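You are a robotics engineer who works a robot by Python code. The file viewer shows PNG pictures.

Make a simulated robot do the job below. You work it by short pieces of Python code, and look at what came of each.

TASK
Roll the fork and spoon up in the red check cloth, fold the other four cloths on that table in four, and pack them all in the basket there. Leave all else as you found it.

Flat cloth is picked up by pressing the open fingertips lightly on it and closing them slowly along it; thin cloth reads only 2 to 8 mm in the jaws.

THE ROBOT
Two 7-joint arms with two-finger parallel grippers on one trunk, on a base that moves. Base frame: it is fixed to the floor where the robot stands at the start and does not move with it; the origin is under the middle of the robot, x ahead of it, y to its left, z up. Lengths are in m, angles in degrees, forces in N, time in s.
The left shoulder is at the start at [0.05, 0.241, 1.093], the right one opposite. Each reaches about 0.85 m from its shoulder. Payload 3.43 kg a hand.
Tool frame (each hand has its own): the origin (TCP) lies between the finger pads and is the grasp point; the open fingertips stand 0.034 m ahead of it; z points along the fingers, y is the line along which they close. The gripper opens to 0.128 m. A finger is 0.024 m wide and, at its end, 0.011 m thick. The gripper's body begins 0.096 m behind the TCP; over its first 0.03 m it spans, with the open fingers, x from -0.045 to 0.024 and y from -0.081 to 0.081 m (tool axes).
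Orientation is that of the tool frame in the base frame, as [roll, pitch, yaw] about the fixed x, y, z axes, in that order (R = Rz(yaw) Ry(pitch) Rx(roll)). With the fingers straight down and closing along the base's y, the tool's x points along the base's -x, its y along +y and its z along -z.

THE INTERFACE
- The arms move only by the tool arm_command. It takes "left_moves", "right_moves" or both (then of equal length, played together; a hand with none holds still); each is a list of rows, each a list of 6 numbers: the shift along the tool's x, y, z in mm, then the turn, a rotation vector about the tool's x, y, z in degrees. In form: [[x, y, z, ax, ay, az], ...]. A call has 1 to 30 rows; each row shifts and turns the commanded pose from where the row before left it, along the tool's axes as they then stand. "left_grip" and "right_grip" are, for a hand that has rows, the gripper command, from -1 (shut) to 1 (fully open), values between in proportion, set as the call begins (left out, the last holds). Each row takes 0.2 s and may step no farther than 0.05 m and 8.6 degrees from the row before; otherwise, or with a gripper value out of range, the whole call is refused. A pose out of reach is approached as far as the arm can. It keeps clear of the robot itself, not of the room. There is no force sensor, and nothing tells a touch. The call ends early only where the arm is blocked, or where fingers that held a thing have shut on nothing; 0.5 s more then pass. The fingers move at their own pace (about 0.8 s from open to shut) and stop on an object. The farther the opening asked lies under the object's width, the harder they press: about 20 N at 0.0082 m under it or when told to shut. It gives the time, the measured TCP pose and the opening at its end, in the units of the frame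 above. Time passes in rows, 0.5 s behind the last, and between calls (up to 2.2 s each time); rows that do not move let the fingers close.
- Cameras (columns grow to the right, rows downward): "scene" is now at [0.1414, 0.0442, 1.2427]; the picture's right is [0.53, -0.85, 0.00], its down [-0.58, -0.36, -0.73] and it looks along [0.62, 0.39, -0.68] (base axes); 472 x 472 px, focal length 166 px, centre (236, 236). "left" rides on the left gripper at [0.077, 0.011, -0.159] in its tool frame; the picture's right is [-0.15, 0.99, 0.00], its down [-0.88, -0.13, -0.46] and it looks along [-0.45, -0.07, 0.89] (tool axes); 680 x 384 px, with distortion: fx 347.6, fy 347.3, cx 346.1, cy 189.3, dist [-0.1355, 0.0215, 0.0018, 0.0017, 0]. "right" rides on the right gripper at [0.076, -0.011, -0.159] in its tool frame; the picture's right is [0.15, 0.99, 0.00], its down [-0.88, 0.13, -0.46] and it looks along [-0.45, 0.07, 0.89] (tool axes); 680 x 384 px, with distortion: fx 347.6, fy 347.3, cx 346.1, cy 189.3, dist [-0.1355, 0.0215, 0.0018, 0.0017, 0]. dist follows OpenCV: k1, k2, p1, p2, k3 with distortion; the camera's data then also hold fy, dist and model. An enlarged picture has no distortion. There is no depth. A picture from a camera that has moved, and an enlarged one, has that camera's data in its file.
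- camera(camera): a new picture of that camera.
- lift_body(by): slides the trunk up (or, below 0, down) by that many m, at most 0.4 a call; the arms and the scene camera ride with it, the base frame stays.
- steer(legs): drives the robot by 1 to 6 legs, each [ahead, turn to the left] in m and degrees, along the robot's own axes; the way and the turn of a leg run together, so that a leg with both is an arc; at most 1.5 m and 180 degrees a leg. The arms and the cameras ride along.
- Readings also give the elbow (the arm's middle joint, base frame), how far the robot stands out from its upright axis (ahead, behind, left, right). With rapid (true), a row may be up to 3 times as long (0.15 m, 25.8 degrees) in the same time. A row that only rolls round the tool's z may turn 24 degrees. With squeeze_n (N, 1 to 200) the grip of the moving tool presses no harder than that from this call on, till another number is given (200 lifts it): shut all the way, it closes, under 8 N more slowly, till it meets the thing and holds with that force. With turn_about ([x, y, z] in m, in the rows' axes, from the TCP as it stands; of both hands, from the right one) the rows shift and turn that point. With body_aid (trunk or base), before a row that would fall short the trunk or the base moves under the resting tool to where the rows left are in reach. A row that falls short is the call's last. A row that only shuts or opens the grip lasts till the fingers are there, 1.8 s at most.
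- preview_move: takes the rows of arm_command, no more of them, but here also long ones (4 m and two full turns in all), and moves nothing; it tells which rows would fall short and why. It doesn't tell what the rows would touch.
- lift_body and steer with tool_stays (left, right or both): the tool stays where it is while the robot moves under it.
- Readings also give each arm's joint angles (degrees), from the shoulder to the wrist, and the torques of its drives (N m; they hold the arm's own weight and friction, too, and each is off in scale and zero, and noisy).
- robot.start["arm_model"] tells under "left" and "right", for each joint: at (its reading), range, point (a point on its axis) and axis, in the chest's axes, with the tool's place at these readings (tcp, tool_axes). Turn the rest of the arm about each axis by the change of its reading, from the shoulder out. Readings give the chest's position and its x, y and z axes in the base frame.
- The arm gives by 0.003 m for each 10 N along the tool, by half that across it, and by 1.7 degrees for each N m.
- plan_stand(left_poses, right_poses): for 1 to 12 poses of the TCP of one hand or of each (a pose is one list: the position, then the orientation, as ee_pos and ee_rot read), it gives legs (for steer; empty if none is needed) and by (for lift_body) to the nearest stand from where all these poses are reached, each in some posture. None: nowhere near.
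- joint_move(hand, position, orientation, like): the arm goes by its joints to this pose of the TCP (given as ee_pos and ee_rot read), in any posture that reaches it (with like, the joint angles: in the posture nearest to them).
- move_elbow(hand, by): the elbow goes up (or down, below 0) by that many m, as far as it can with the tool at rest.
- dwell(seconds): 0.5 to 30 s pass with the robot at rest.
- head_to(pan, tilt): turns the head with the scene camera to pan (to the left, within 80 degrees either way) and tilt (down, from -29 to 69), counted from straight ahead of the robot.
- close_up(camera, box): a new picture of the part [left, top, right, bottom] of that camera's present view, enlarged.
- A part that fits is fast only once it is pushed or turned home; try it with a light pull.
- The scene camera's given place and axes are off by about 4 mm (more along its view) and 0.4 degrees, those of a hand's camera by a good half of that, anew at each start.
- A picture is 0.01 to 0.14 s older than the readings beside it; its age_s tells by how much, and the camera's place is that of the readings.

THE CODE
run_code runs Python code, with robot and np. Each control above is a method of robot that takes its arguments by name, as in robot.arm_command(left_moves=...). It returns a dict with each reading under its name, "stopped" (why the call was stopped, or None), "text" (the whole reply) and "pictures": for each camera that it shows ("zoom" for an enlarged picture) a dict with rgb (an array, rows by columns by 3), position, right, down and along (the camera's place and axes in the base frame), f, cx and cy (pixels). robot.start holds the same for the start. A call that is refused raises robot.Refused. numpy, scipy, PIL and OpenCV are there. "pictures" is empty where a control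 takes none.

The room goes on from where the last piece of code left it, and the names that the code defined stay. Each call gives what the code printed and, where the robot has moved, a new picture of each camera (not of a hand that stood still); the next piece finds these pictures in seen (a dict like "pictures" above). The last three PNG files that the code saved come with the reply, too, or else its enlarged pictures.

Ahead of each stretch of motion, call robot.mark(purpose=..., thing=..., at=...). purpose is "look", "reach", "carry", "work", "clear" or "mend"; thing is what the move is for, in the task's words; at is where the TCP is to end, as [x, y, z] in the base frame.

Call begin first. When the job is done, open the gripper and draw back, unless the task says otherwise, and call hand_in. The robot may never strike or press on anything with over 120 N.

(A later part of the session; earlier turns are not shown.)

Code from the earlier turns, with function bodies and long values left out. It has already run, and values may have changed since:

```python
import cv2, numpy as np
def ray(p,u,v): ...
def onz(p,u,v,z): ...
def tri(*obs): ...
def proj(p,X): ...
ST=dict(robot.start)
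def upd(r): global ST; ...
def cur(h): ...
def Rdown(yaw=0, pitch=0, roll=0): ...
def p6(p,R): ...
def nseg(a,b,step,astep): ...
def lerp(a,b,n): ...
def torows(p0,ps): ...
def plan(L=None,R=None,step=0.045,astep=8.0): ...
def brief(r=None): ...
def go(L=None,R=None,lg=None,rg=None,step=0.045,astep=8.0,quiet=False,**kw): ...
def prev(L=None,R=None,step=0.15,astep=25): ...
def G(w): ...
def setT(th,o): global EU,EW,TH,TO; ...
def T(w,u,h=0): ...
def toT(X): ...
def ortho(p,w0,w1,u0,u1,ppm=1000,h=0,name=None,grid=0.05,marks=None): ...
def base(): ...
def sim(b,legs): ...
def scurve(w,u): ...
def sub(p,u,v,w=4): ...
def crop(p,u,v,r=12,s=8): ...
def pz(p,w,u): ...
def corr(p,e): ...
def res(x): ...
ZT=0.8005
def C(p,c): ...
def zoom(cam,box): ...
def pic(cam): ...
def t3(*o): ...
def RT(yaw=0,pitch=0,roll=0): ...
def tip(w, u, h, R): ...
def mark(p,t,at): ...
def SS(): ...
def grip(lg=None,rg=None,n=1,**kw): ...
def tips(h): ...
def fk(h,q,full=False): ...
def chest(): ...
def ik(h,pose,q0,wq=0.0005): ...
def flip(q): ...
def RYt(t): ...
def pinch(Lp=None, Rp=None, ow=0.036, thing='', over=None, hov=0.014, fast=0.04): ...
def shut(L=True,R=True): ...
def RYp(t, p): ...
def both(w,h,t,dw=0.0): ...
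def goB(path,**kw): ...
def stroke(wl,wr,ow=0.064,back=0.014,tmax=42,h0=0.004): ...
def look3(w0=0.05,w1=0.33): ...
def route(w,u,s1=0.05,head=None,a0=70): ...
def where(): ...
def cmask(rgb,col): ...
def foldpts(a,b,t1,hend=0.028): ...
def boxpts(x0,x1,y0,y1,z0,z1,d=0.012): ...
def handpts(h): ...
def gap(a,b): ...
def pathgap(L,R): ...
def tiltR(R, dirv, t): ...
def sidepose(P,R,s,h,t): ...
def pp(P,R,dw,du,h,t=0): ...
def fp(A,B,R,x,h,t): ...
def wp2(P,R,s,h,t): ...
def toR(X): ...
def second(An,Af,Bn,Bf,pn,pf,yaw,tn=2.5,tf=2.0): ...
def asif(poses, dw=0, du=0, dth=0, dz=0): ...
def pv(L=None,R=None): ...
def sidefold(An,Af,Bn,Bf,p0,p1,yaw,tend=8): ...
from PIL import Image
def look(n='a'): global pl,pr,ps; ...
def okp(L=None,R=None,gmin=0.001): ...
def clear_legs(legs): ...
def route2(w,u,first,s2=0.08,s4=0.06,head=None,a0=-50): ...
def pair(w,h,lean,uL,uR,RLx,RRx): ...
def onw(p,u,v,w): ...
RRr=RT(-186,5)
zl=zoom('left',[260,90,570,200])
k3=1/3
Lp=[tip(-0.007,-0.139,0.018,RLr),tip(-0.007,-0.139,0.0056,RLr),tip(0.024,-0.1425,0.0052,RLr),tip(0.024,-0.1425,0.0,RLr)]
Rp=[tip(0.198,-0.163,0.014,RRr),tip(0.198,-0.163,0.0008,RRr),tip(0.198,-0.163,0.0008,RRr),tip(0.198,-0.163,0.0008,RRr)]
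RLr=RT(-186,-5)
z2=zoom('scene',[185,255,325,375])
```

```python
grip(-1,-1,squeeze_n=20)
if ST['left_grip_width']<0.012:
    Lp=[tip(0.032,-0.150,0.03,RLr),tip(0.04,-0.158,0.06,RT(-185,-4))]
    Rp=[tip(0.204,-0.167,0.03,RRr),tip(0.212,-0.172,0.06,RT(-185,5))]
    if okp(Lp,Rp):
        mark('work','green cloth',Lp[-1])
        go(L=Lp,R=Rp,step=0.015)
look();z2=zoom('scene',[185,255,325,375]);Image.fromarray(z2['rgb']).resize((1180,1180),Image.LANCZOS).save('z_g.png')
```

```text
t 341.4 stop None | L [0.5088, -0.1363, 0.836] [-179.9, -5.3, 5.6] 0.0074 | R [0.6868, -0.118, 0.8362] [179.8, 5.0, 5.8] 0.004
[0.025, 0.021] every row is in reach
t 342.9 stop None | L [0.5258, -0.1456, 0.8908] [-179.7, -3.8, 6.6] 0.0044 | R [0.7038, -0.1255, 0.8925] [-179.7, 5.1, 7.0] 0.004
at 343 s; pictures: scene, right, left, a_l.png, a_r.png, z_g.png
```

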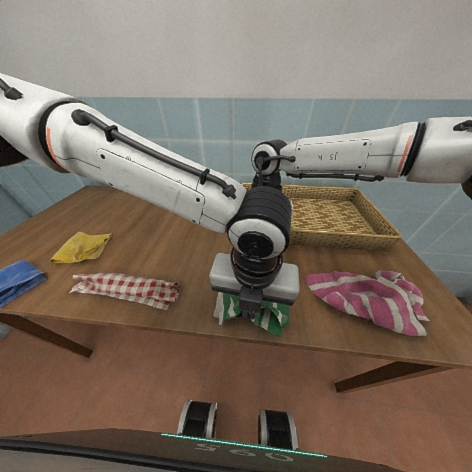

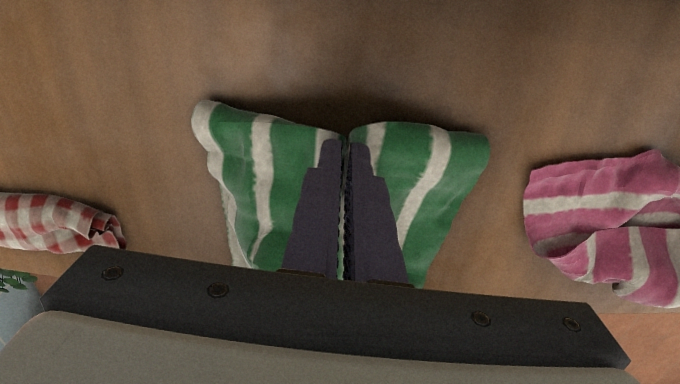

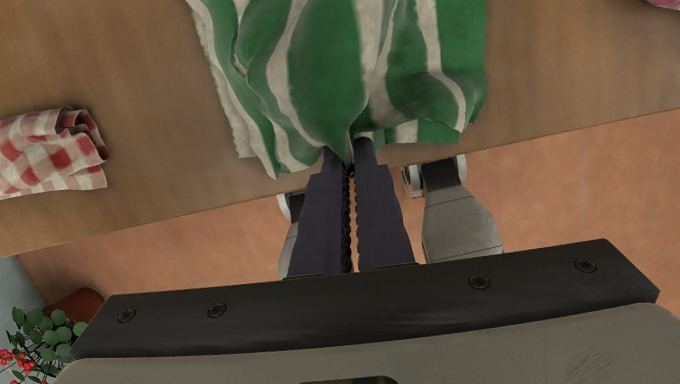

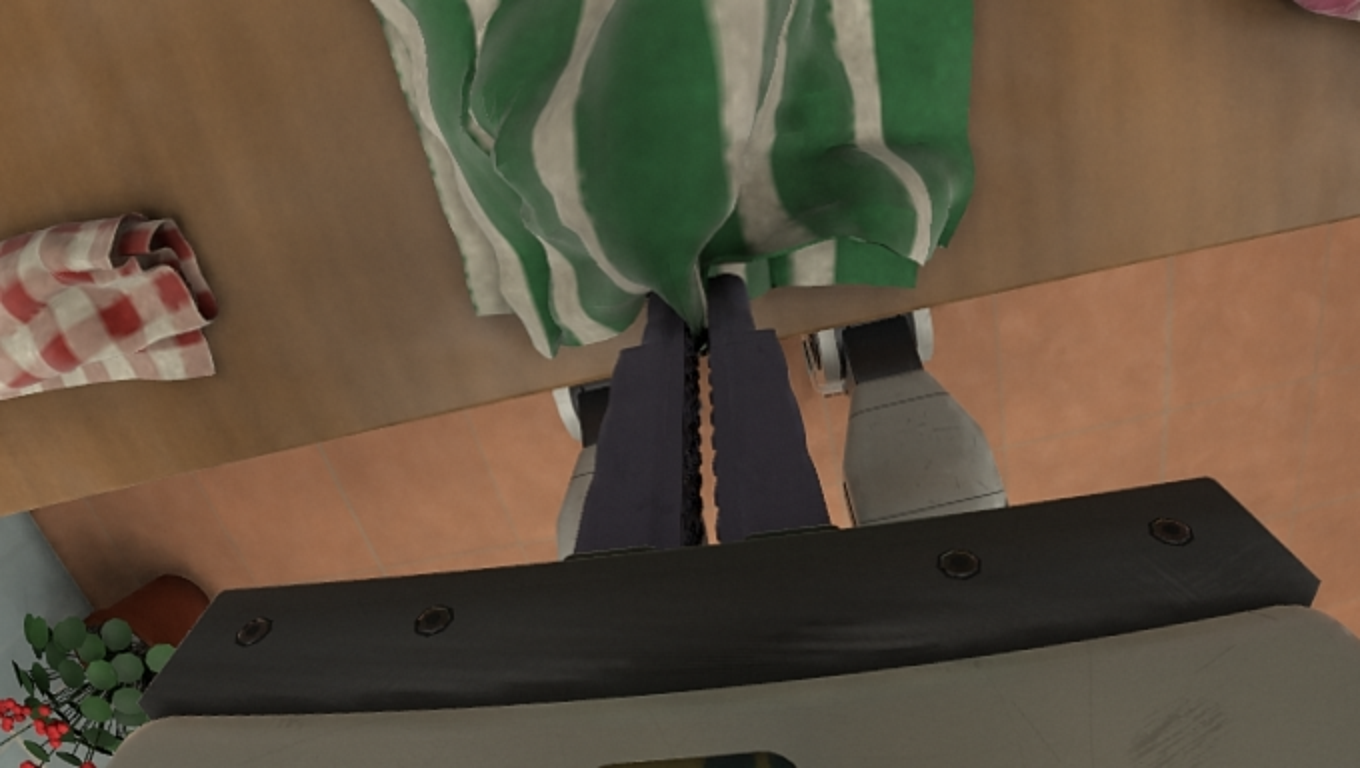

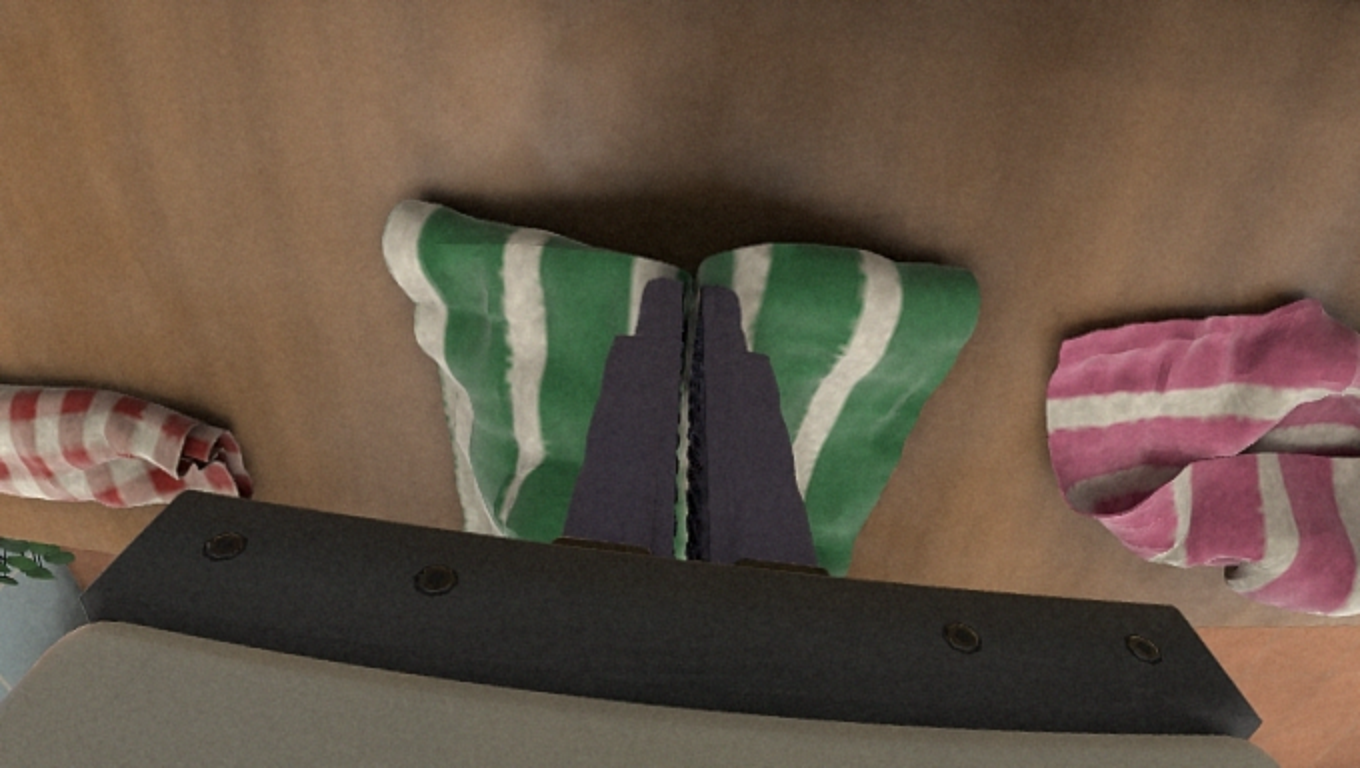

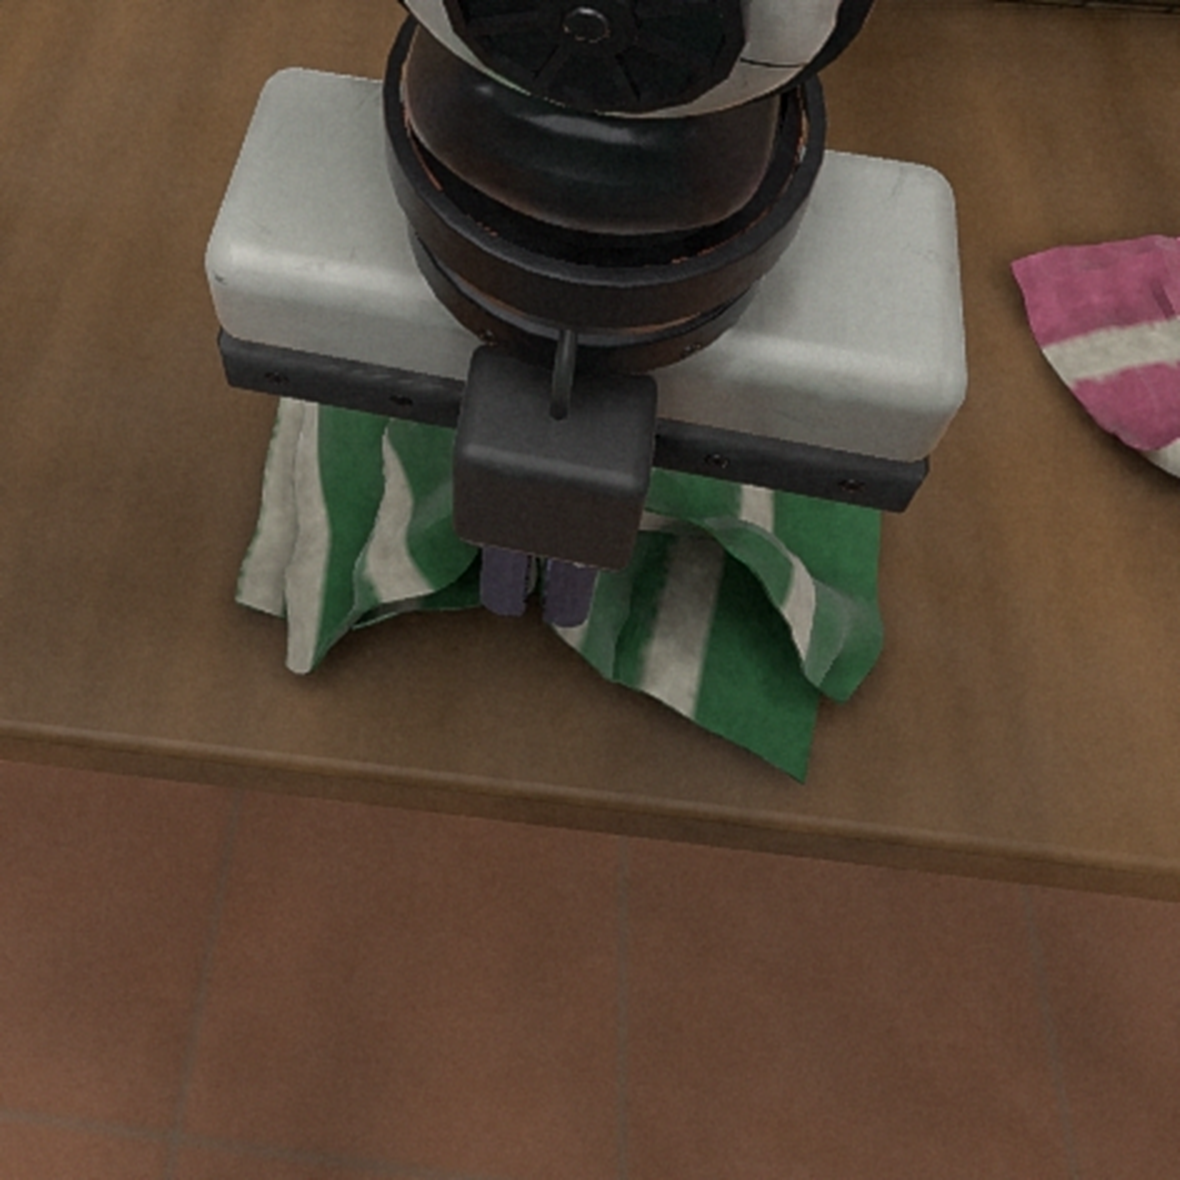

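```python
Lp=[tip(0.058,-0.175,0.11,RT(-183,-3)),tip(0.078,-0.20,0.155,RT(-181,-3))]
Rp=[tip(0.232,-0.183,0.11,RT(-183,5)),tip(0.253,-0.203,0.155,RT(-181,5))]
if okp(Lp,Rp):
    mark('work','green cloth',Lp[-1])
    go(L=Lp,R=Rp,step=0.02)
    look();z2=zoom('scene',[200,220,320,340]);Image.fromarray(z2['rgb']).resize((1180,1180),Image.LANCZOS).save('z_g.png')
```

```text
[0.02, 0.02] every row is in reach
t 344.5 stop None | L [0.5727, -0.1794, 0.9883] [179.7, -2.8, 10.8] 0.0044 | R [0.7491, -0.1461, 0.9886] [-180.0, 5.1, 10.7] 0.004
at 345 s; pictures: scene, right, left, a_l.png, a_r.png, z_g.png
```

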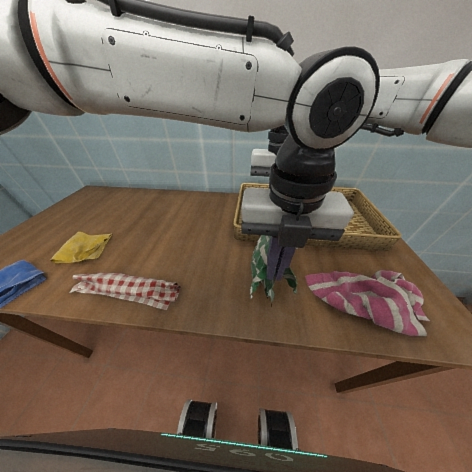

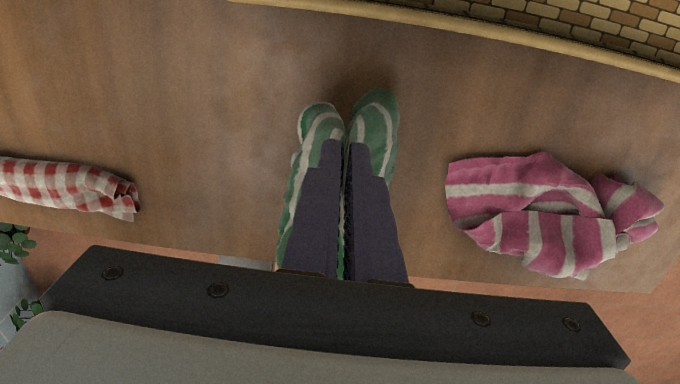

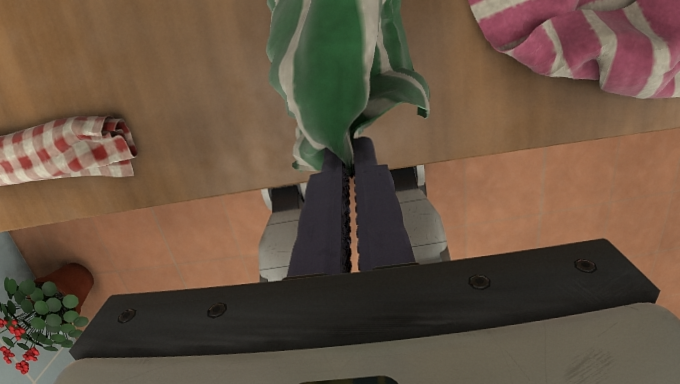

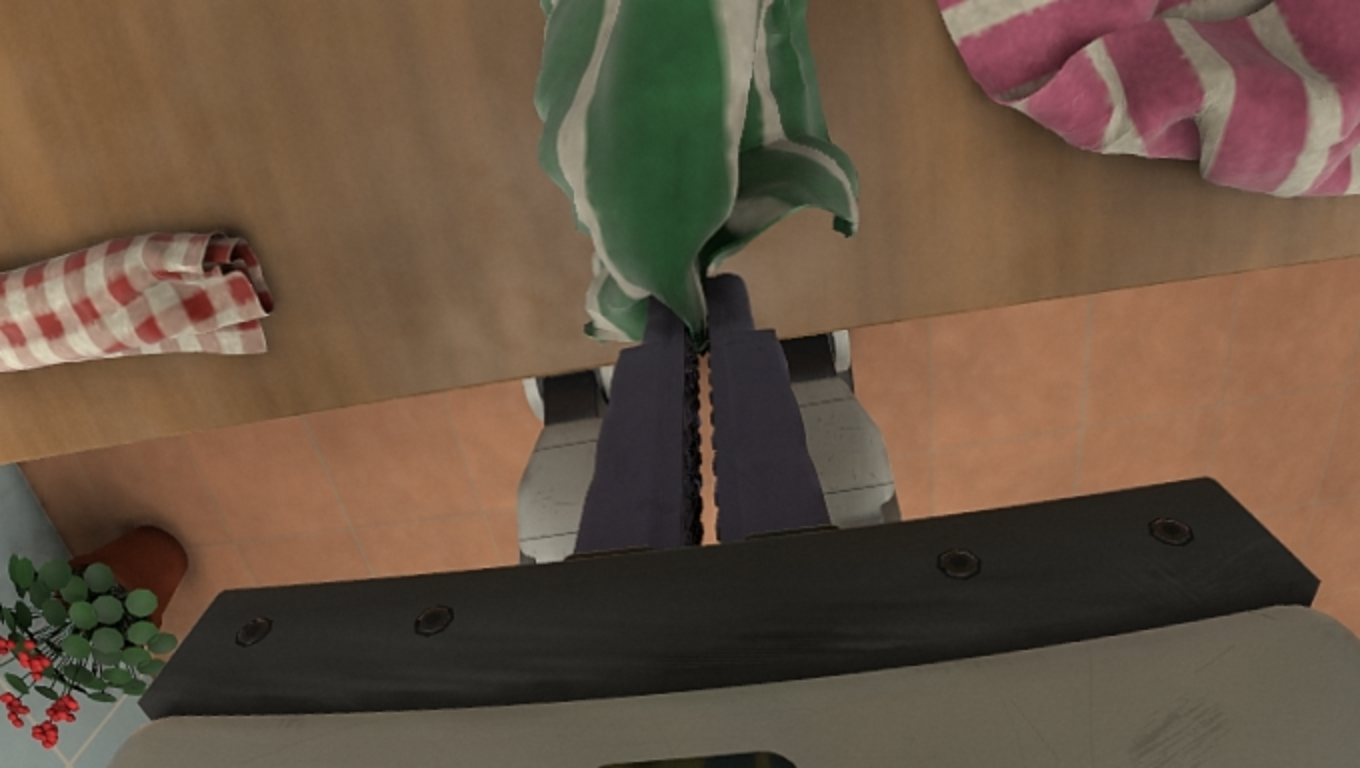

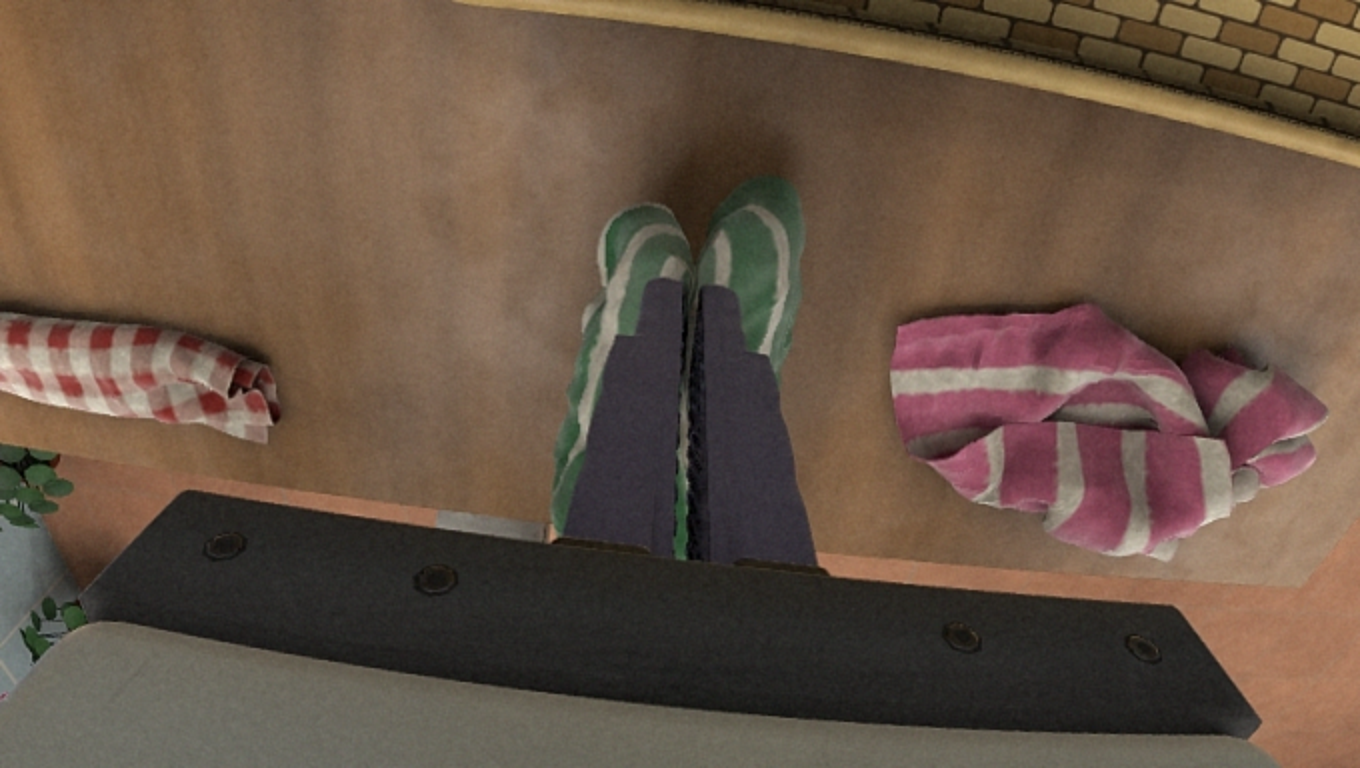

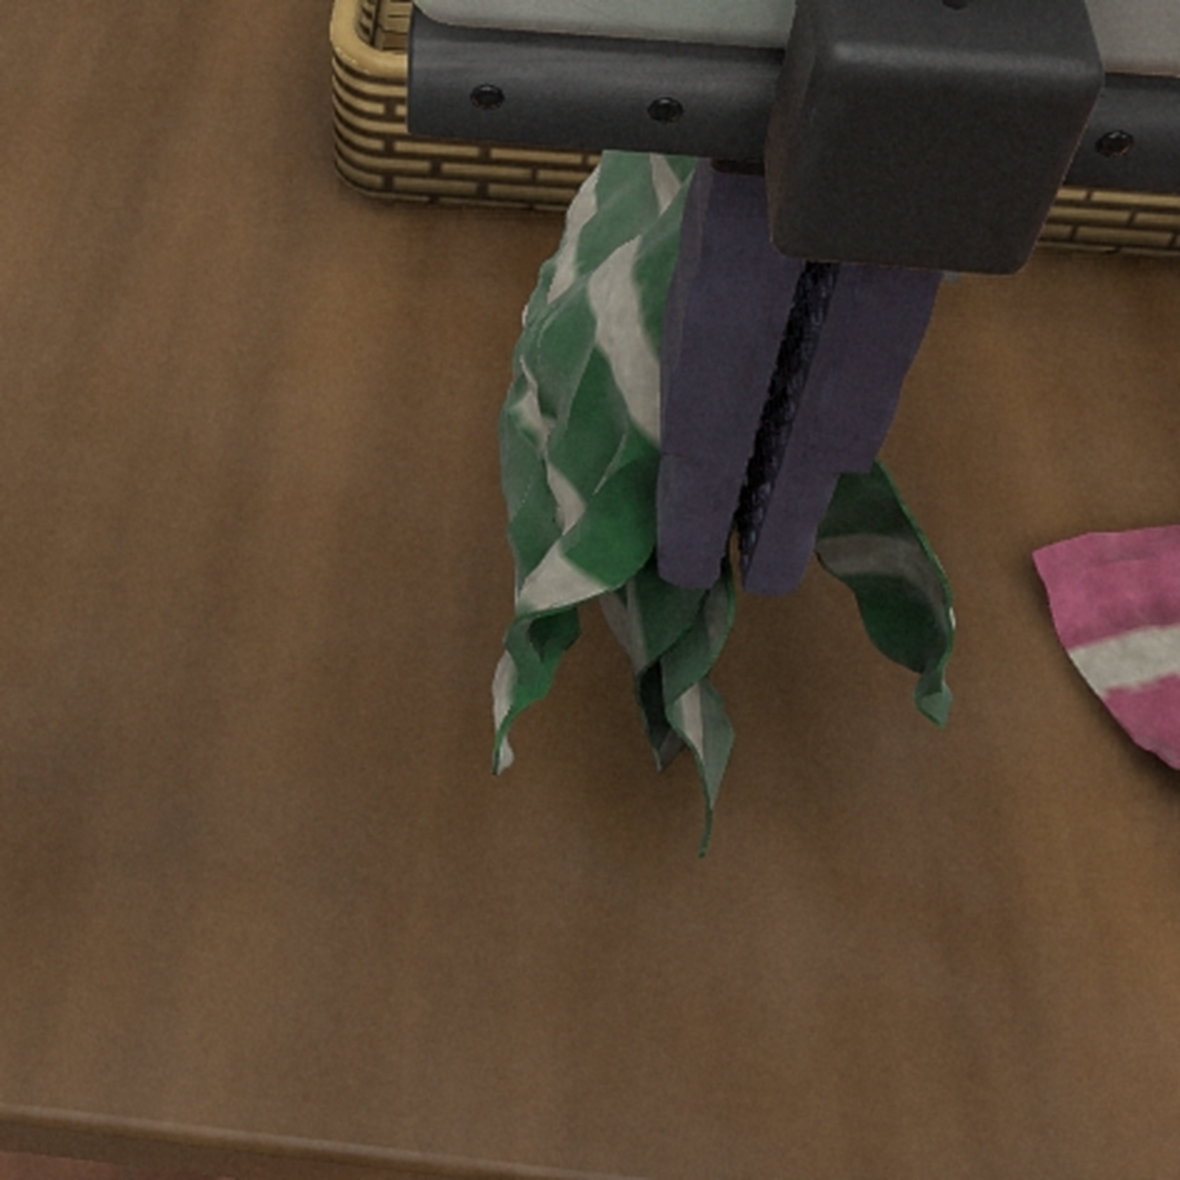

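```python
def duo(wc,uc,h,ang,yaw,lean=0,sp=0.175,pt=4,ld=(1,0)):
    # ang: direction from left hand to right hand, degrees from +w (0) to -u (-90)
    d=np.array([np.cos(np.radians(ang)),np.sin(np.radians(ang))])*sp/2
    return tip(wc-d[0],uc-d[1],h,tiltR(RT(yaw,-pt),ld,lean)),tip(wc+d[0],uc+d[1],h,tiltR(RT(yaw,pt),ld,lean))
seq=[(0.12,-0.197,0.16,-28,-206,3),(0.06,-0.192,0.16,-60,-233,8),(-0.005,-0.188,0.15,-86,-254,14),(-0.028,-0.188,0.115,-90,-257,18),(-0.005,-0.188,0.07,-90,-257,20),(0.10,-0.188,0.04,-90,-257,20),(0.205,-0.188,0.02,-90,-257,18)]
PP=[duo(*s) for s in seq];Lp=[p[0] for p in PP];Rp=[p[1] for p in PP]
if okp(Lp,Rp):
    mark('work','green cloth',Lp[-1])
    go(L=Lp,R=Rp,step=[0.035,0.035,0.035,0.025,0.022,0.022,0.02])
    look();z2=zoom('scene',[200,235,320,355]);Image.fromarray(z2['rgb']).resize((1180,1180),Image.LANCZOS).save('z_g.png')
```

```text
[0.016, 0.012, 0.013, 0.016, 0.016, 0.016, 0.016] left hand would fall short: row 10, 11, 12 (row 10: joint 6, 7 at its end (1 is at the shoulder); short by 0.053 m and 0.0 de
at 346 s; pictures: scene
```

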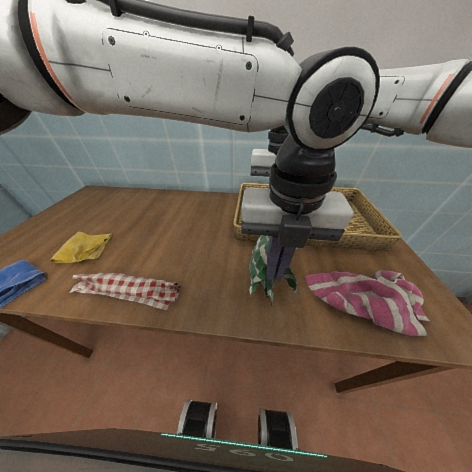

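```python
for yaw,ln in((-257,8),(-250,12),(-245,14),(-250,6),(-245,6),(-240,10)):
    seq=[(0.12,-0.197,0.16,-28,-206,3),(0.06,-0.192,0.16,-60,-230,8),(-0.005,-0.188,0.15,-86,yaw,14),(-0.028,-0.188,0.115,-90,yaw,18),(-0.005,-0.188,0.07,-90,yaw,18),(0.10,-0.188,0.04,-90,yaw,(18+ln)/2),(0.205,-0.188,0.02,-90,yaw,ln)]
    PP=[duo(*s) for s in seq];Lp=[p[0] for p in PP];Rp=[p[1] for p in PP]
    print(yaw,ln,end=' ');okp(Lp,Rp)
```

```text
-257 8 [0.016, 0.011, 0.013, 0.016, 0.016, 0.016, 0.016] left hand would fall short: row 10, 11, 12 (row 10: joint 6, 7 at its end (1 is at the shoulder); short by 0.041 m and 2.0 de
-250 12 [0.016, 0.011, 0.011, 0.011, 0.012, 0.012, 0.012] left hand would fall short: row 10, 11, 12 (row 10: joint 7 at its end (1 is at the shoulder); short by 0.007 m and 0.0 degre
-245 14 [0.016, 0.011, 0.009, 0.014, 0.021, 0.021, 0.021] left hand would fall short: row 11, 12 (row 11: joint 7 at its end (1 is at the shoulder); short by 0.034 m and 0.0 degrees; 
-250 6 [0.016, 0.011, 0.011, 0.011, 0.012, 0.012, 0.012] left hand would fall short: row 11, 12 (row 11: joint 7 at its end (1 is at the shoulder); short by 0.05 m and 2.0 degrees; a
-245 6 [0.016, 0.011, 0.009, 0.014, 0.021, 0.021, 0.021] left hand would fall short: row 11, 12 (row 11: joint 7 at its end (1 is at the shoulder); short by 0.017 m and 1.0 degrees; 
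-240 10 [0.016, 0.011, 0.007, 0.026, 0.027, 0.027, 0.027] left hand would fall short: row 12 (row 12: joint 7 at its end (1 is at the shoulder); short by 0.046 m and 2.0 degrees; anot
at 346 s; pictures: scene
```

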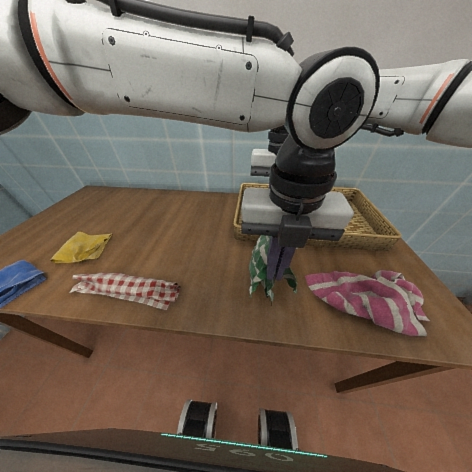

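```python
seq=[(0.12,-0.197,0.16,-26,-205,3),(0.06,-0.192,0.16,-56,-228,8),(-0.005,-0.188,0.15,-80,-243,14),(-0.028,-0.188,0.115,-84,-246,18),(-0.005,-0.188,0.07,-84,-245,18),(0.08,-0.188,0.04,-83,-241,14),(0.16,-0.188,0.02,-82,-237,10)]
PP=[duo(*s) for s in seq];Lp=[p[0] for p in PP];Rp=[p[1] for p in PP]
if okp(Lp,Rp):
    mark('work','green cloth',Lp[-1])
    go(L=Lp,R=Rp,step=[0.035,0.035,0.035,0.025,0.022,0.022,0.02])
    look();z2=zoom('scene',[200,235,320,355]);Image.fromarray(z2['rgb']).resize((1180,1180),Image.LANCZOS).save('z_g.png')
```

```text
[0.016, 0.012, 0.011, 0.012, 0.012, 0.013, 0.017] every row is in reach
t 351.8 stop None | L [0.6261, -0.0654, 0.8543] [172.0, 1.5, -44.7] 0.0044 | R [0.689, -0.234, 0.8543] [171.5, 9.0, -45.9] 0.004
at 352 s; pictures: scene, right, left, a_l.png, a_r.png, z_g.png
```

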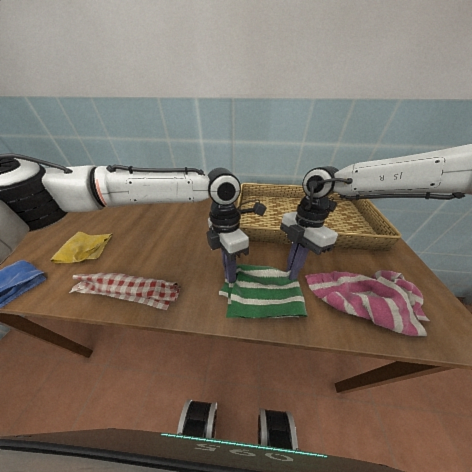

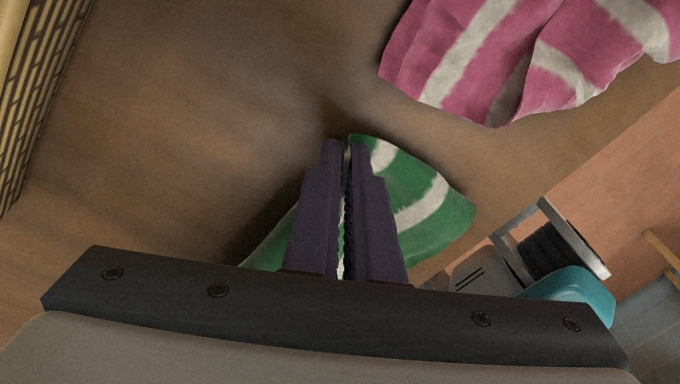

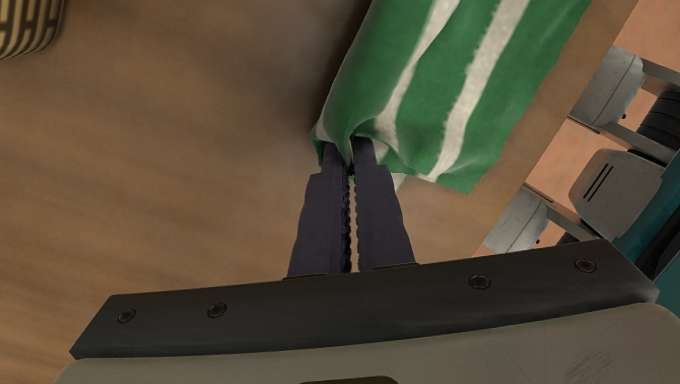

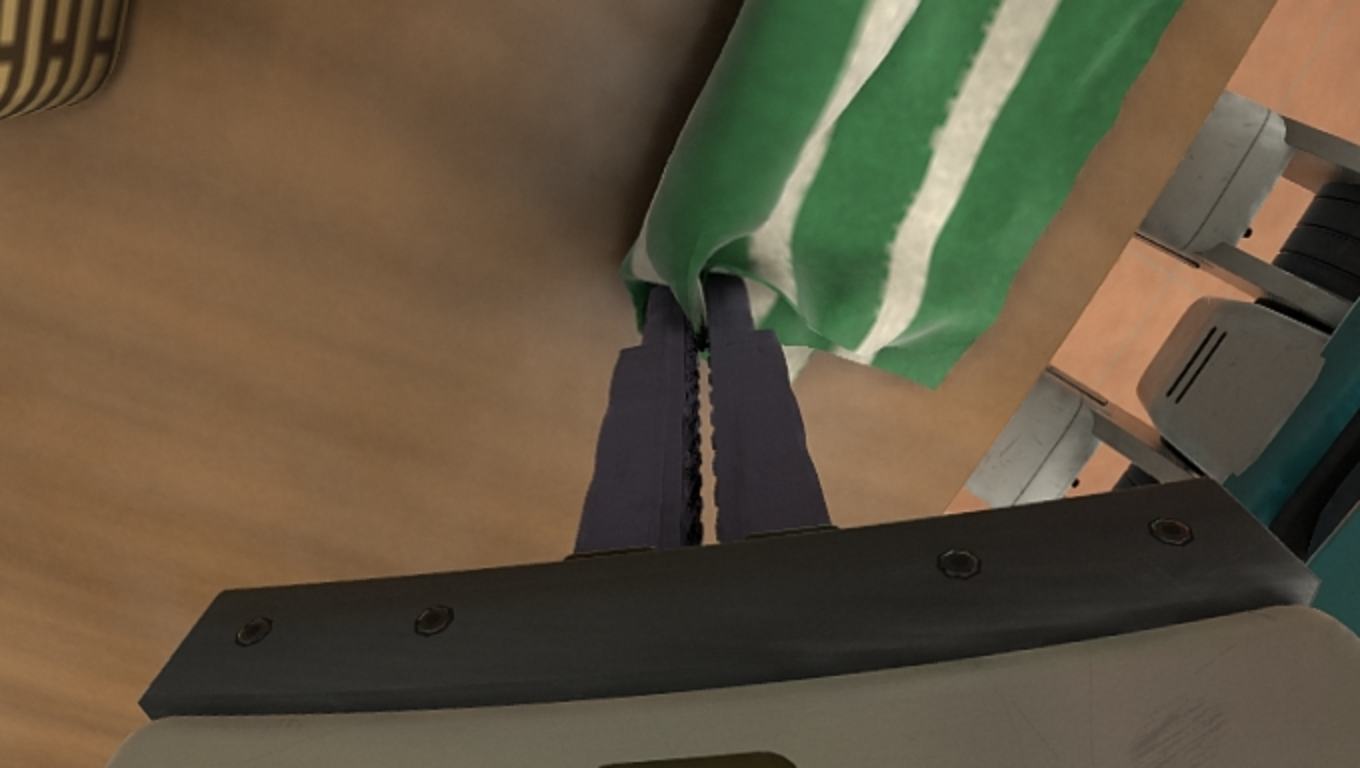

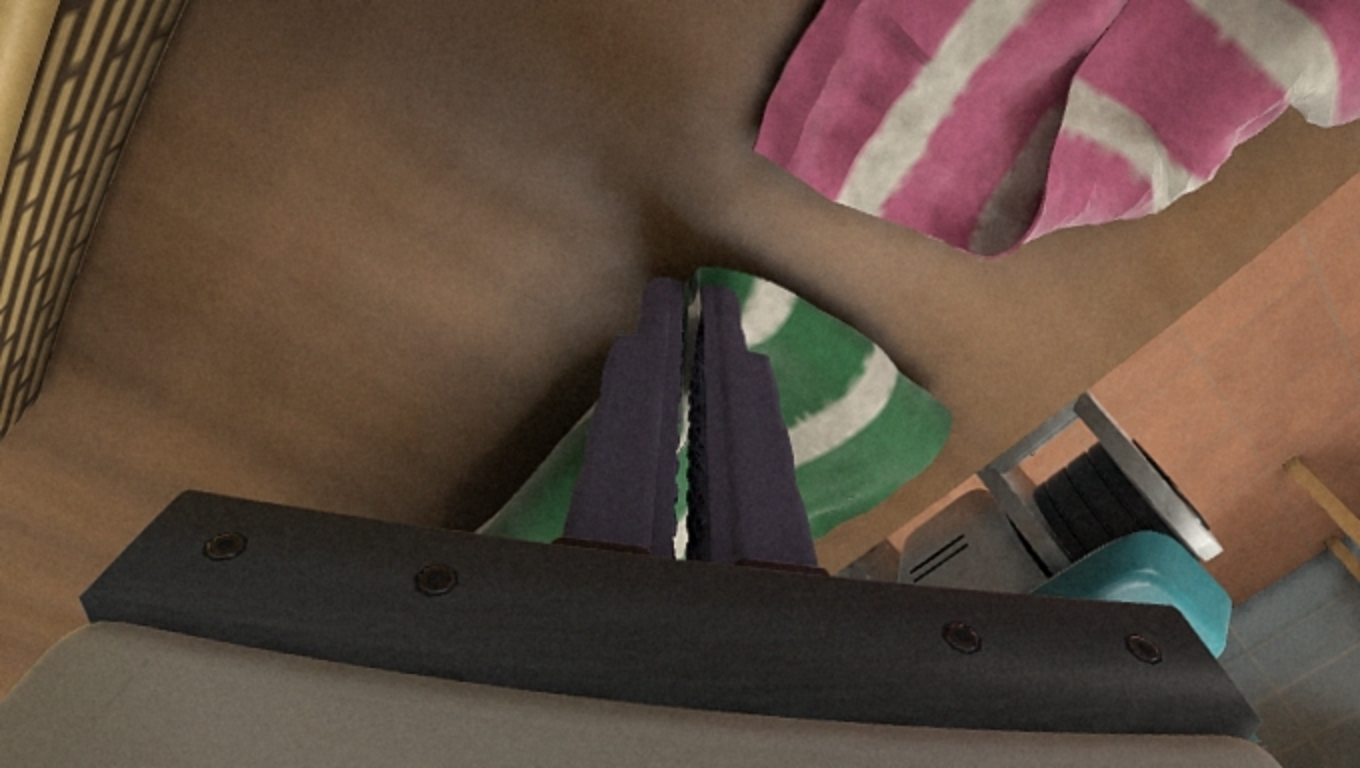

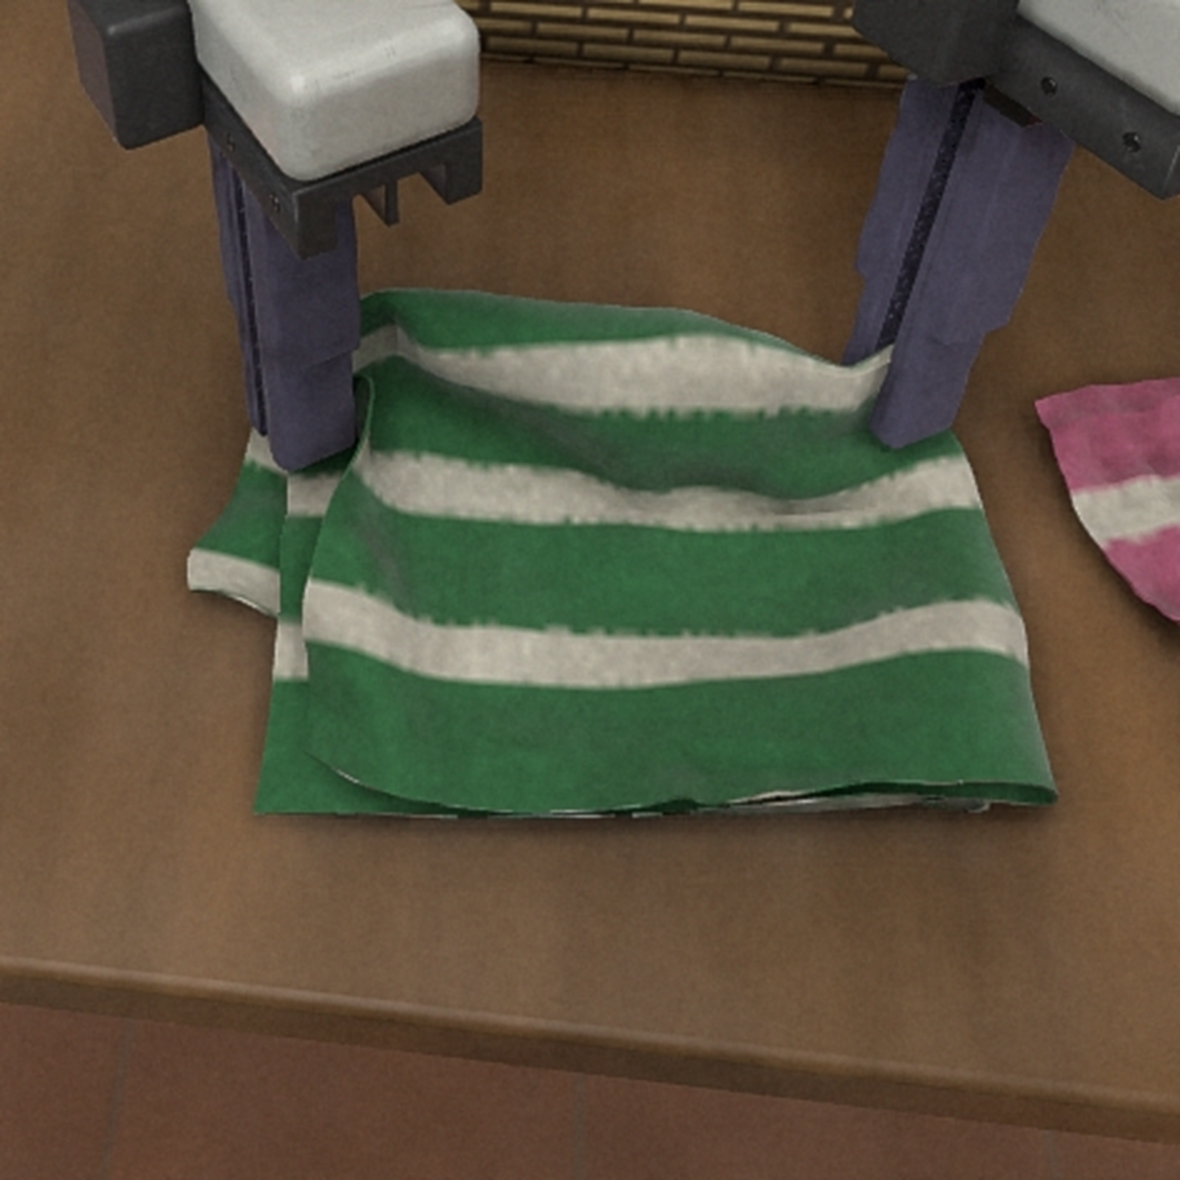

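```python
zp=zoom('scene',[300,235,436,371]);Image.fromarray(zp['rgb']).resize((1416,1416),Image.LANCZOS).save('z_g.png')
zp2=zoom('scene',[365,262,440,337]);Image.fromarray(zp2['rgb']).resize((1180,1180),Image.LANCZOS).save('z_b.png')
ortho([zp],0.0,0.36,-0.75,-0.29,ppm=2500,h=0.005,name='o.png');
```

```text
at 352 s; pictures: z_g.png, z_b.png, o.png
```

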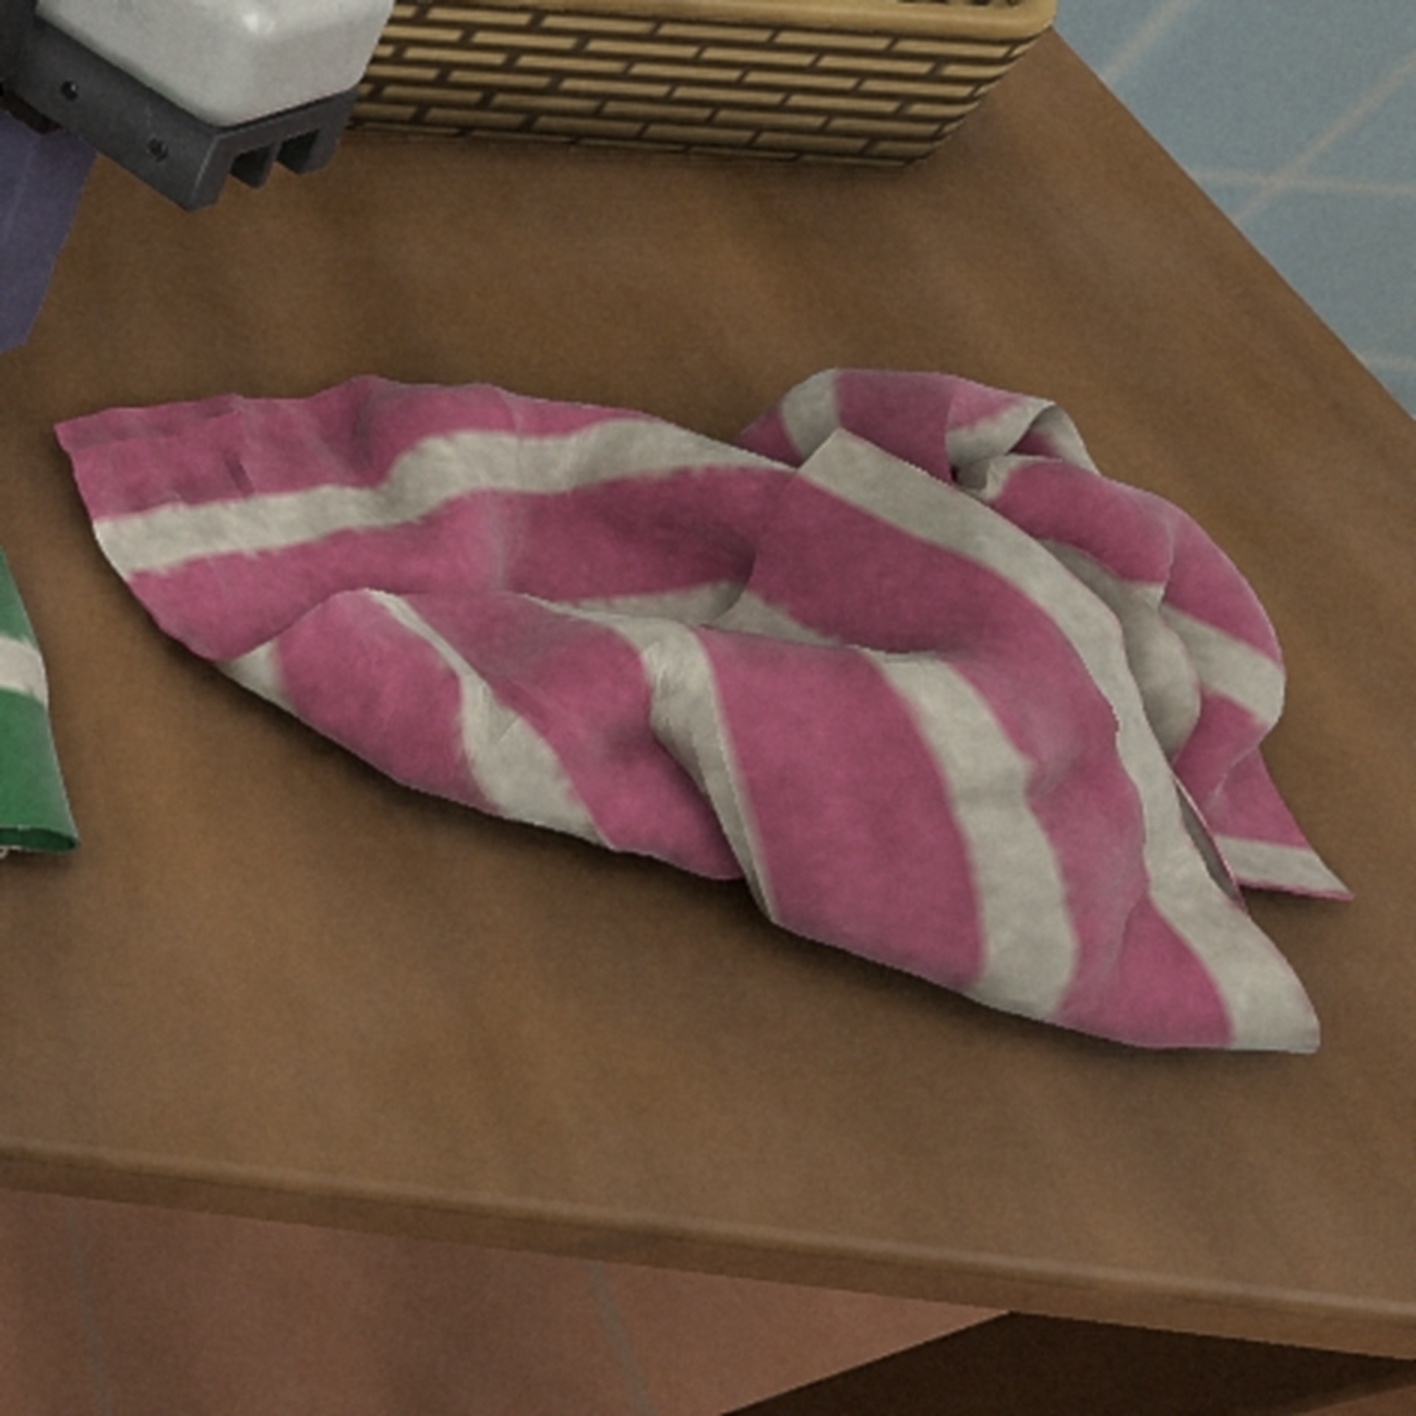

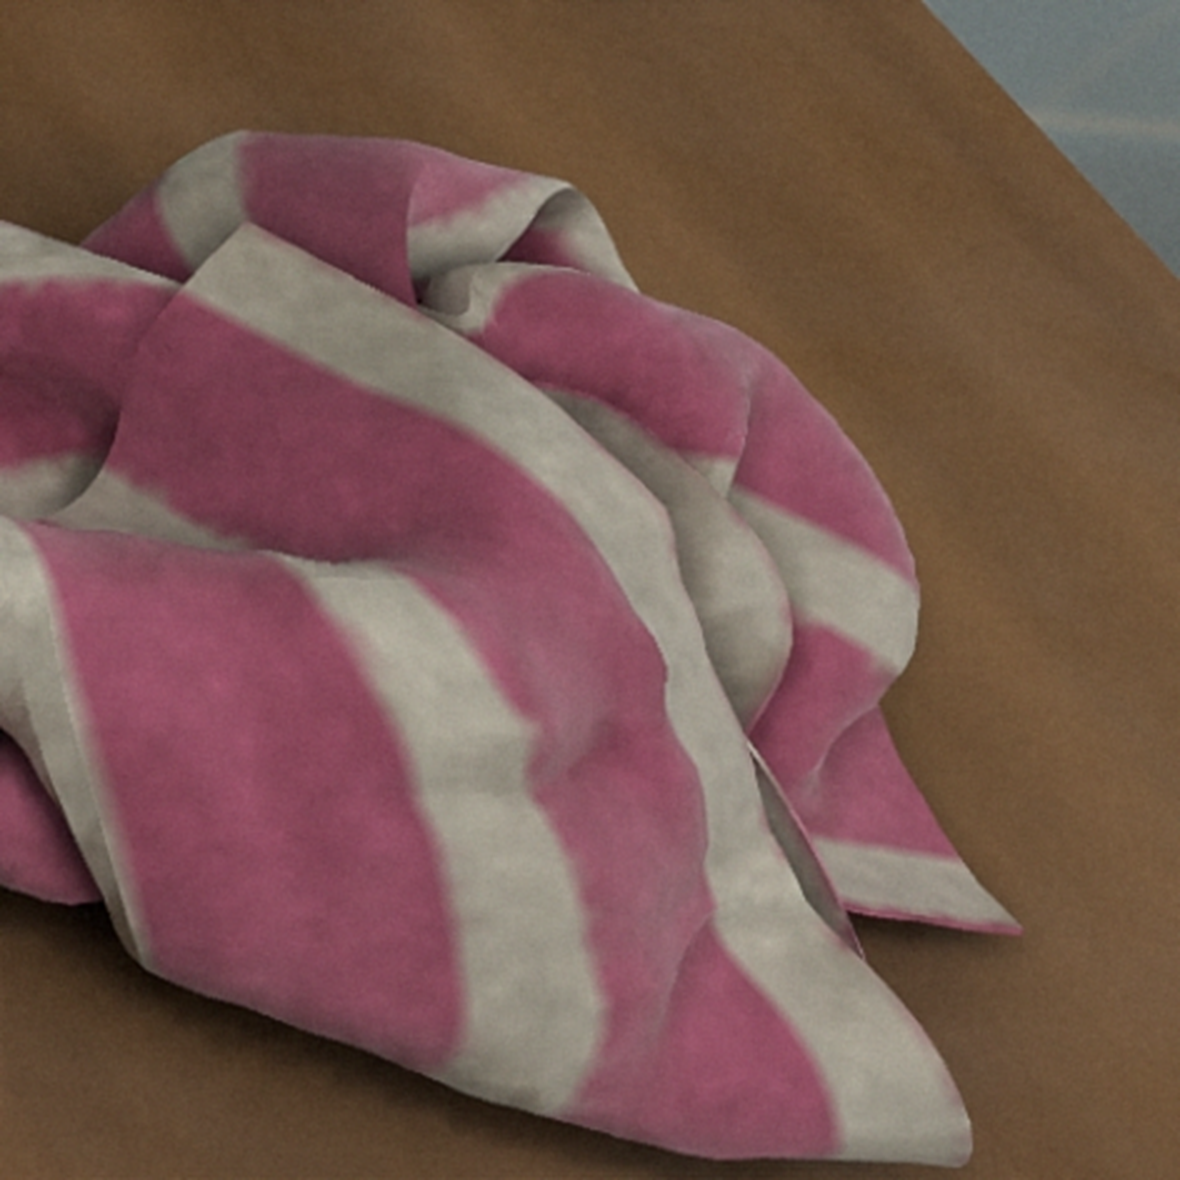

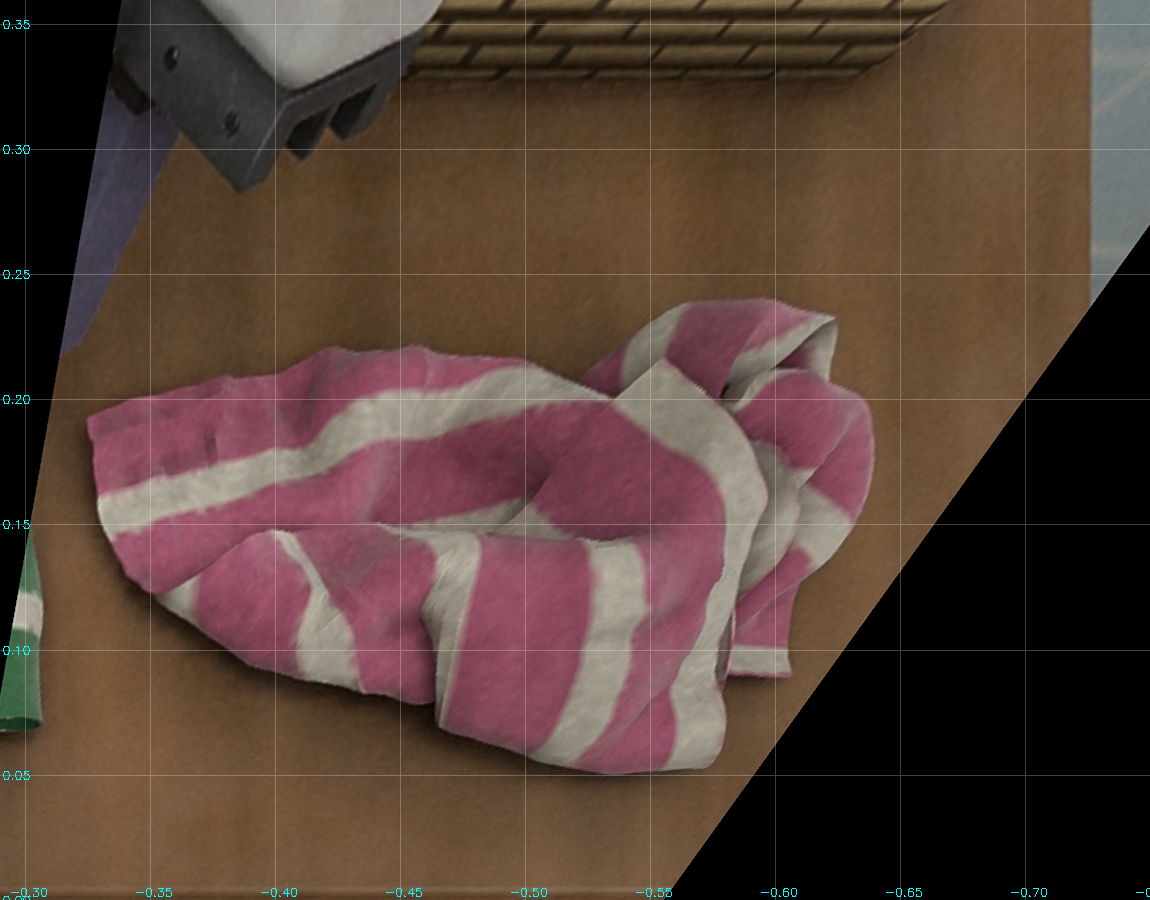

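```python
l0,r0=duo(0.163,-0.188,0.024,-82,-237,10);l1,r1=duo(0.166,-0.188,0.032,-82,-237,10,sp=0.18);l2,r2=duo(0.17,-0.188,0.075,-82,-237,7,sp=0.2)
Lp=[l0,l1,l2,tip(0.135,-0.02,0.15,RT(-225,0)),tip(0.10,0.06,0.19,RT(-215,0))]
Rp=[r0,r1,r2,tip(0.15,-0.34,0.15,RT(-245,0)),tip(0.11,-0.37,0.19,RT(-255,0))]
if okp(Lp,Rp):
    mark('clear','green cloth',Lp[-1])
    go(L=Lp,R=Rp,step=[0.003,0.005,0.025,0.045,0.045],lg=G(0.045),rg=G(0.045))
    look();z2=zoom('scene',[200,235,320,355]);Image.fromarray(z2['rgb']).resize((1180,1180),Image.LANCZOS).save('z_g.png')
```

```text
[0.022, 0.023, 0.028, 0.06, 0.169] every row is in reach
t 354.7 stop None | L [0.5432, 0.0789, 1.0252] [179.9, -0.2, -23.4] 0.045 | R [0.6415, -0.3406, 1.0241] [179.7, 0.5, -63.1] 0.0454
at 355 s; pictures: scene, right, left, a_l.png, a_r.png, z_g.png
```

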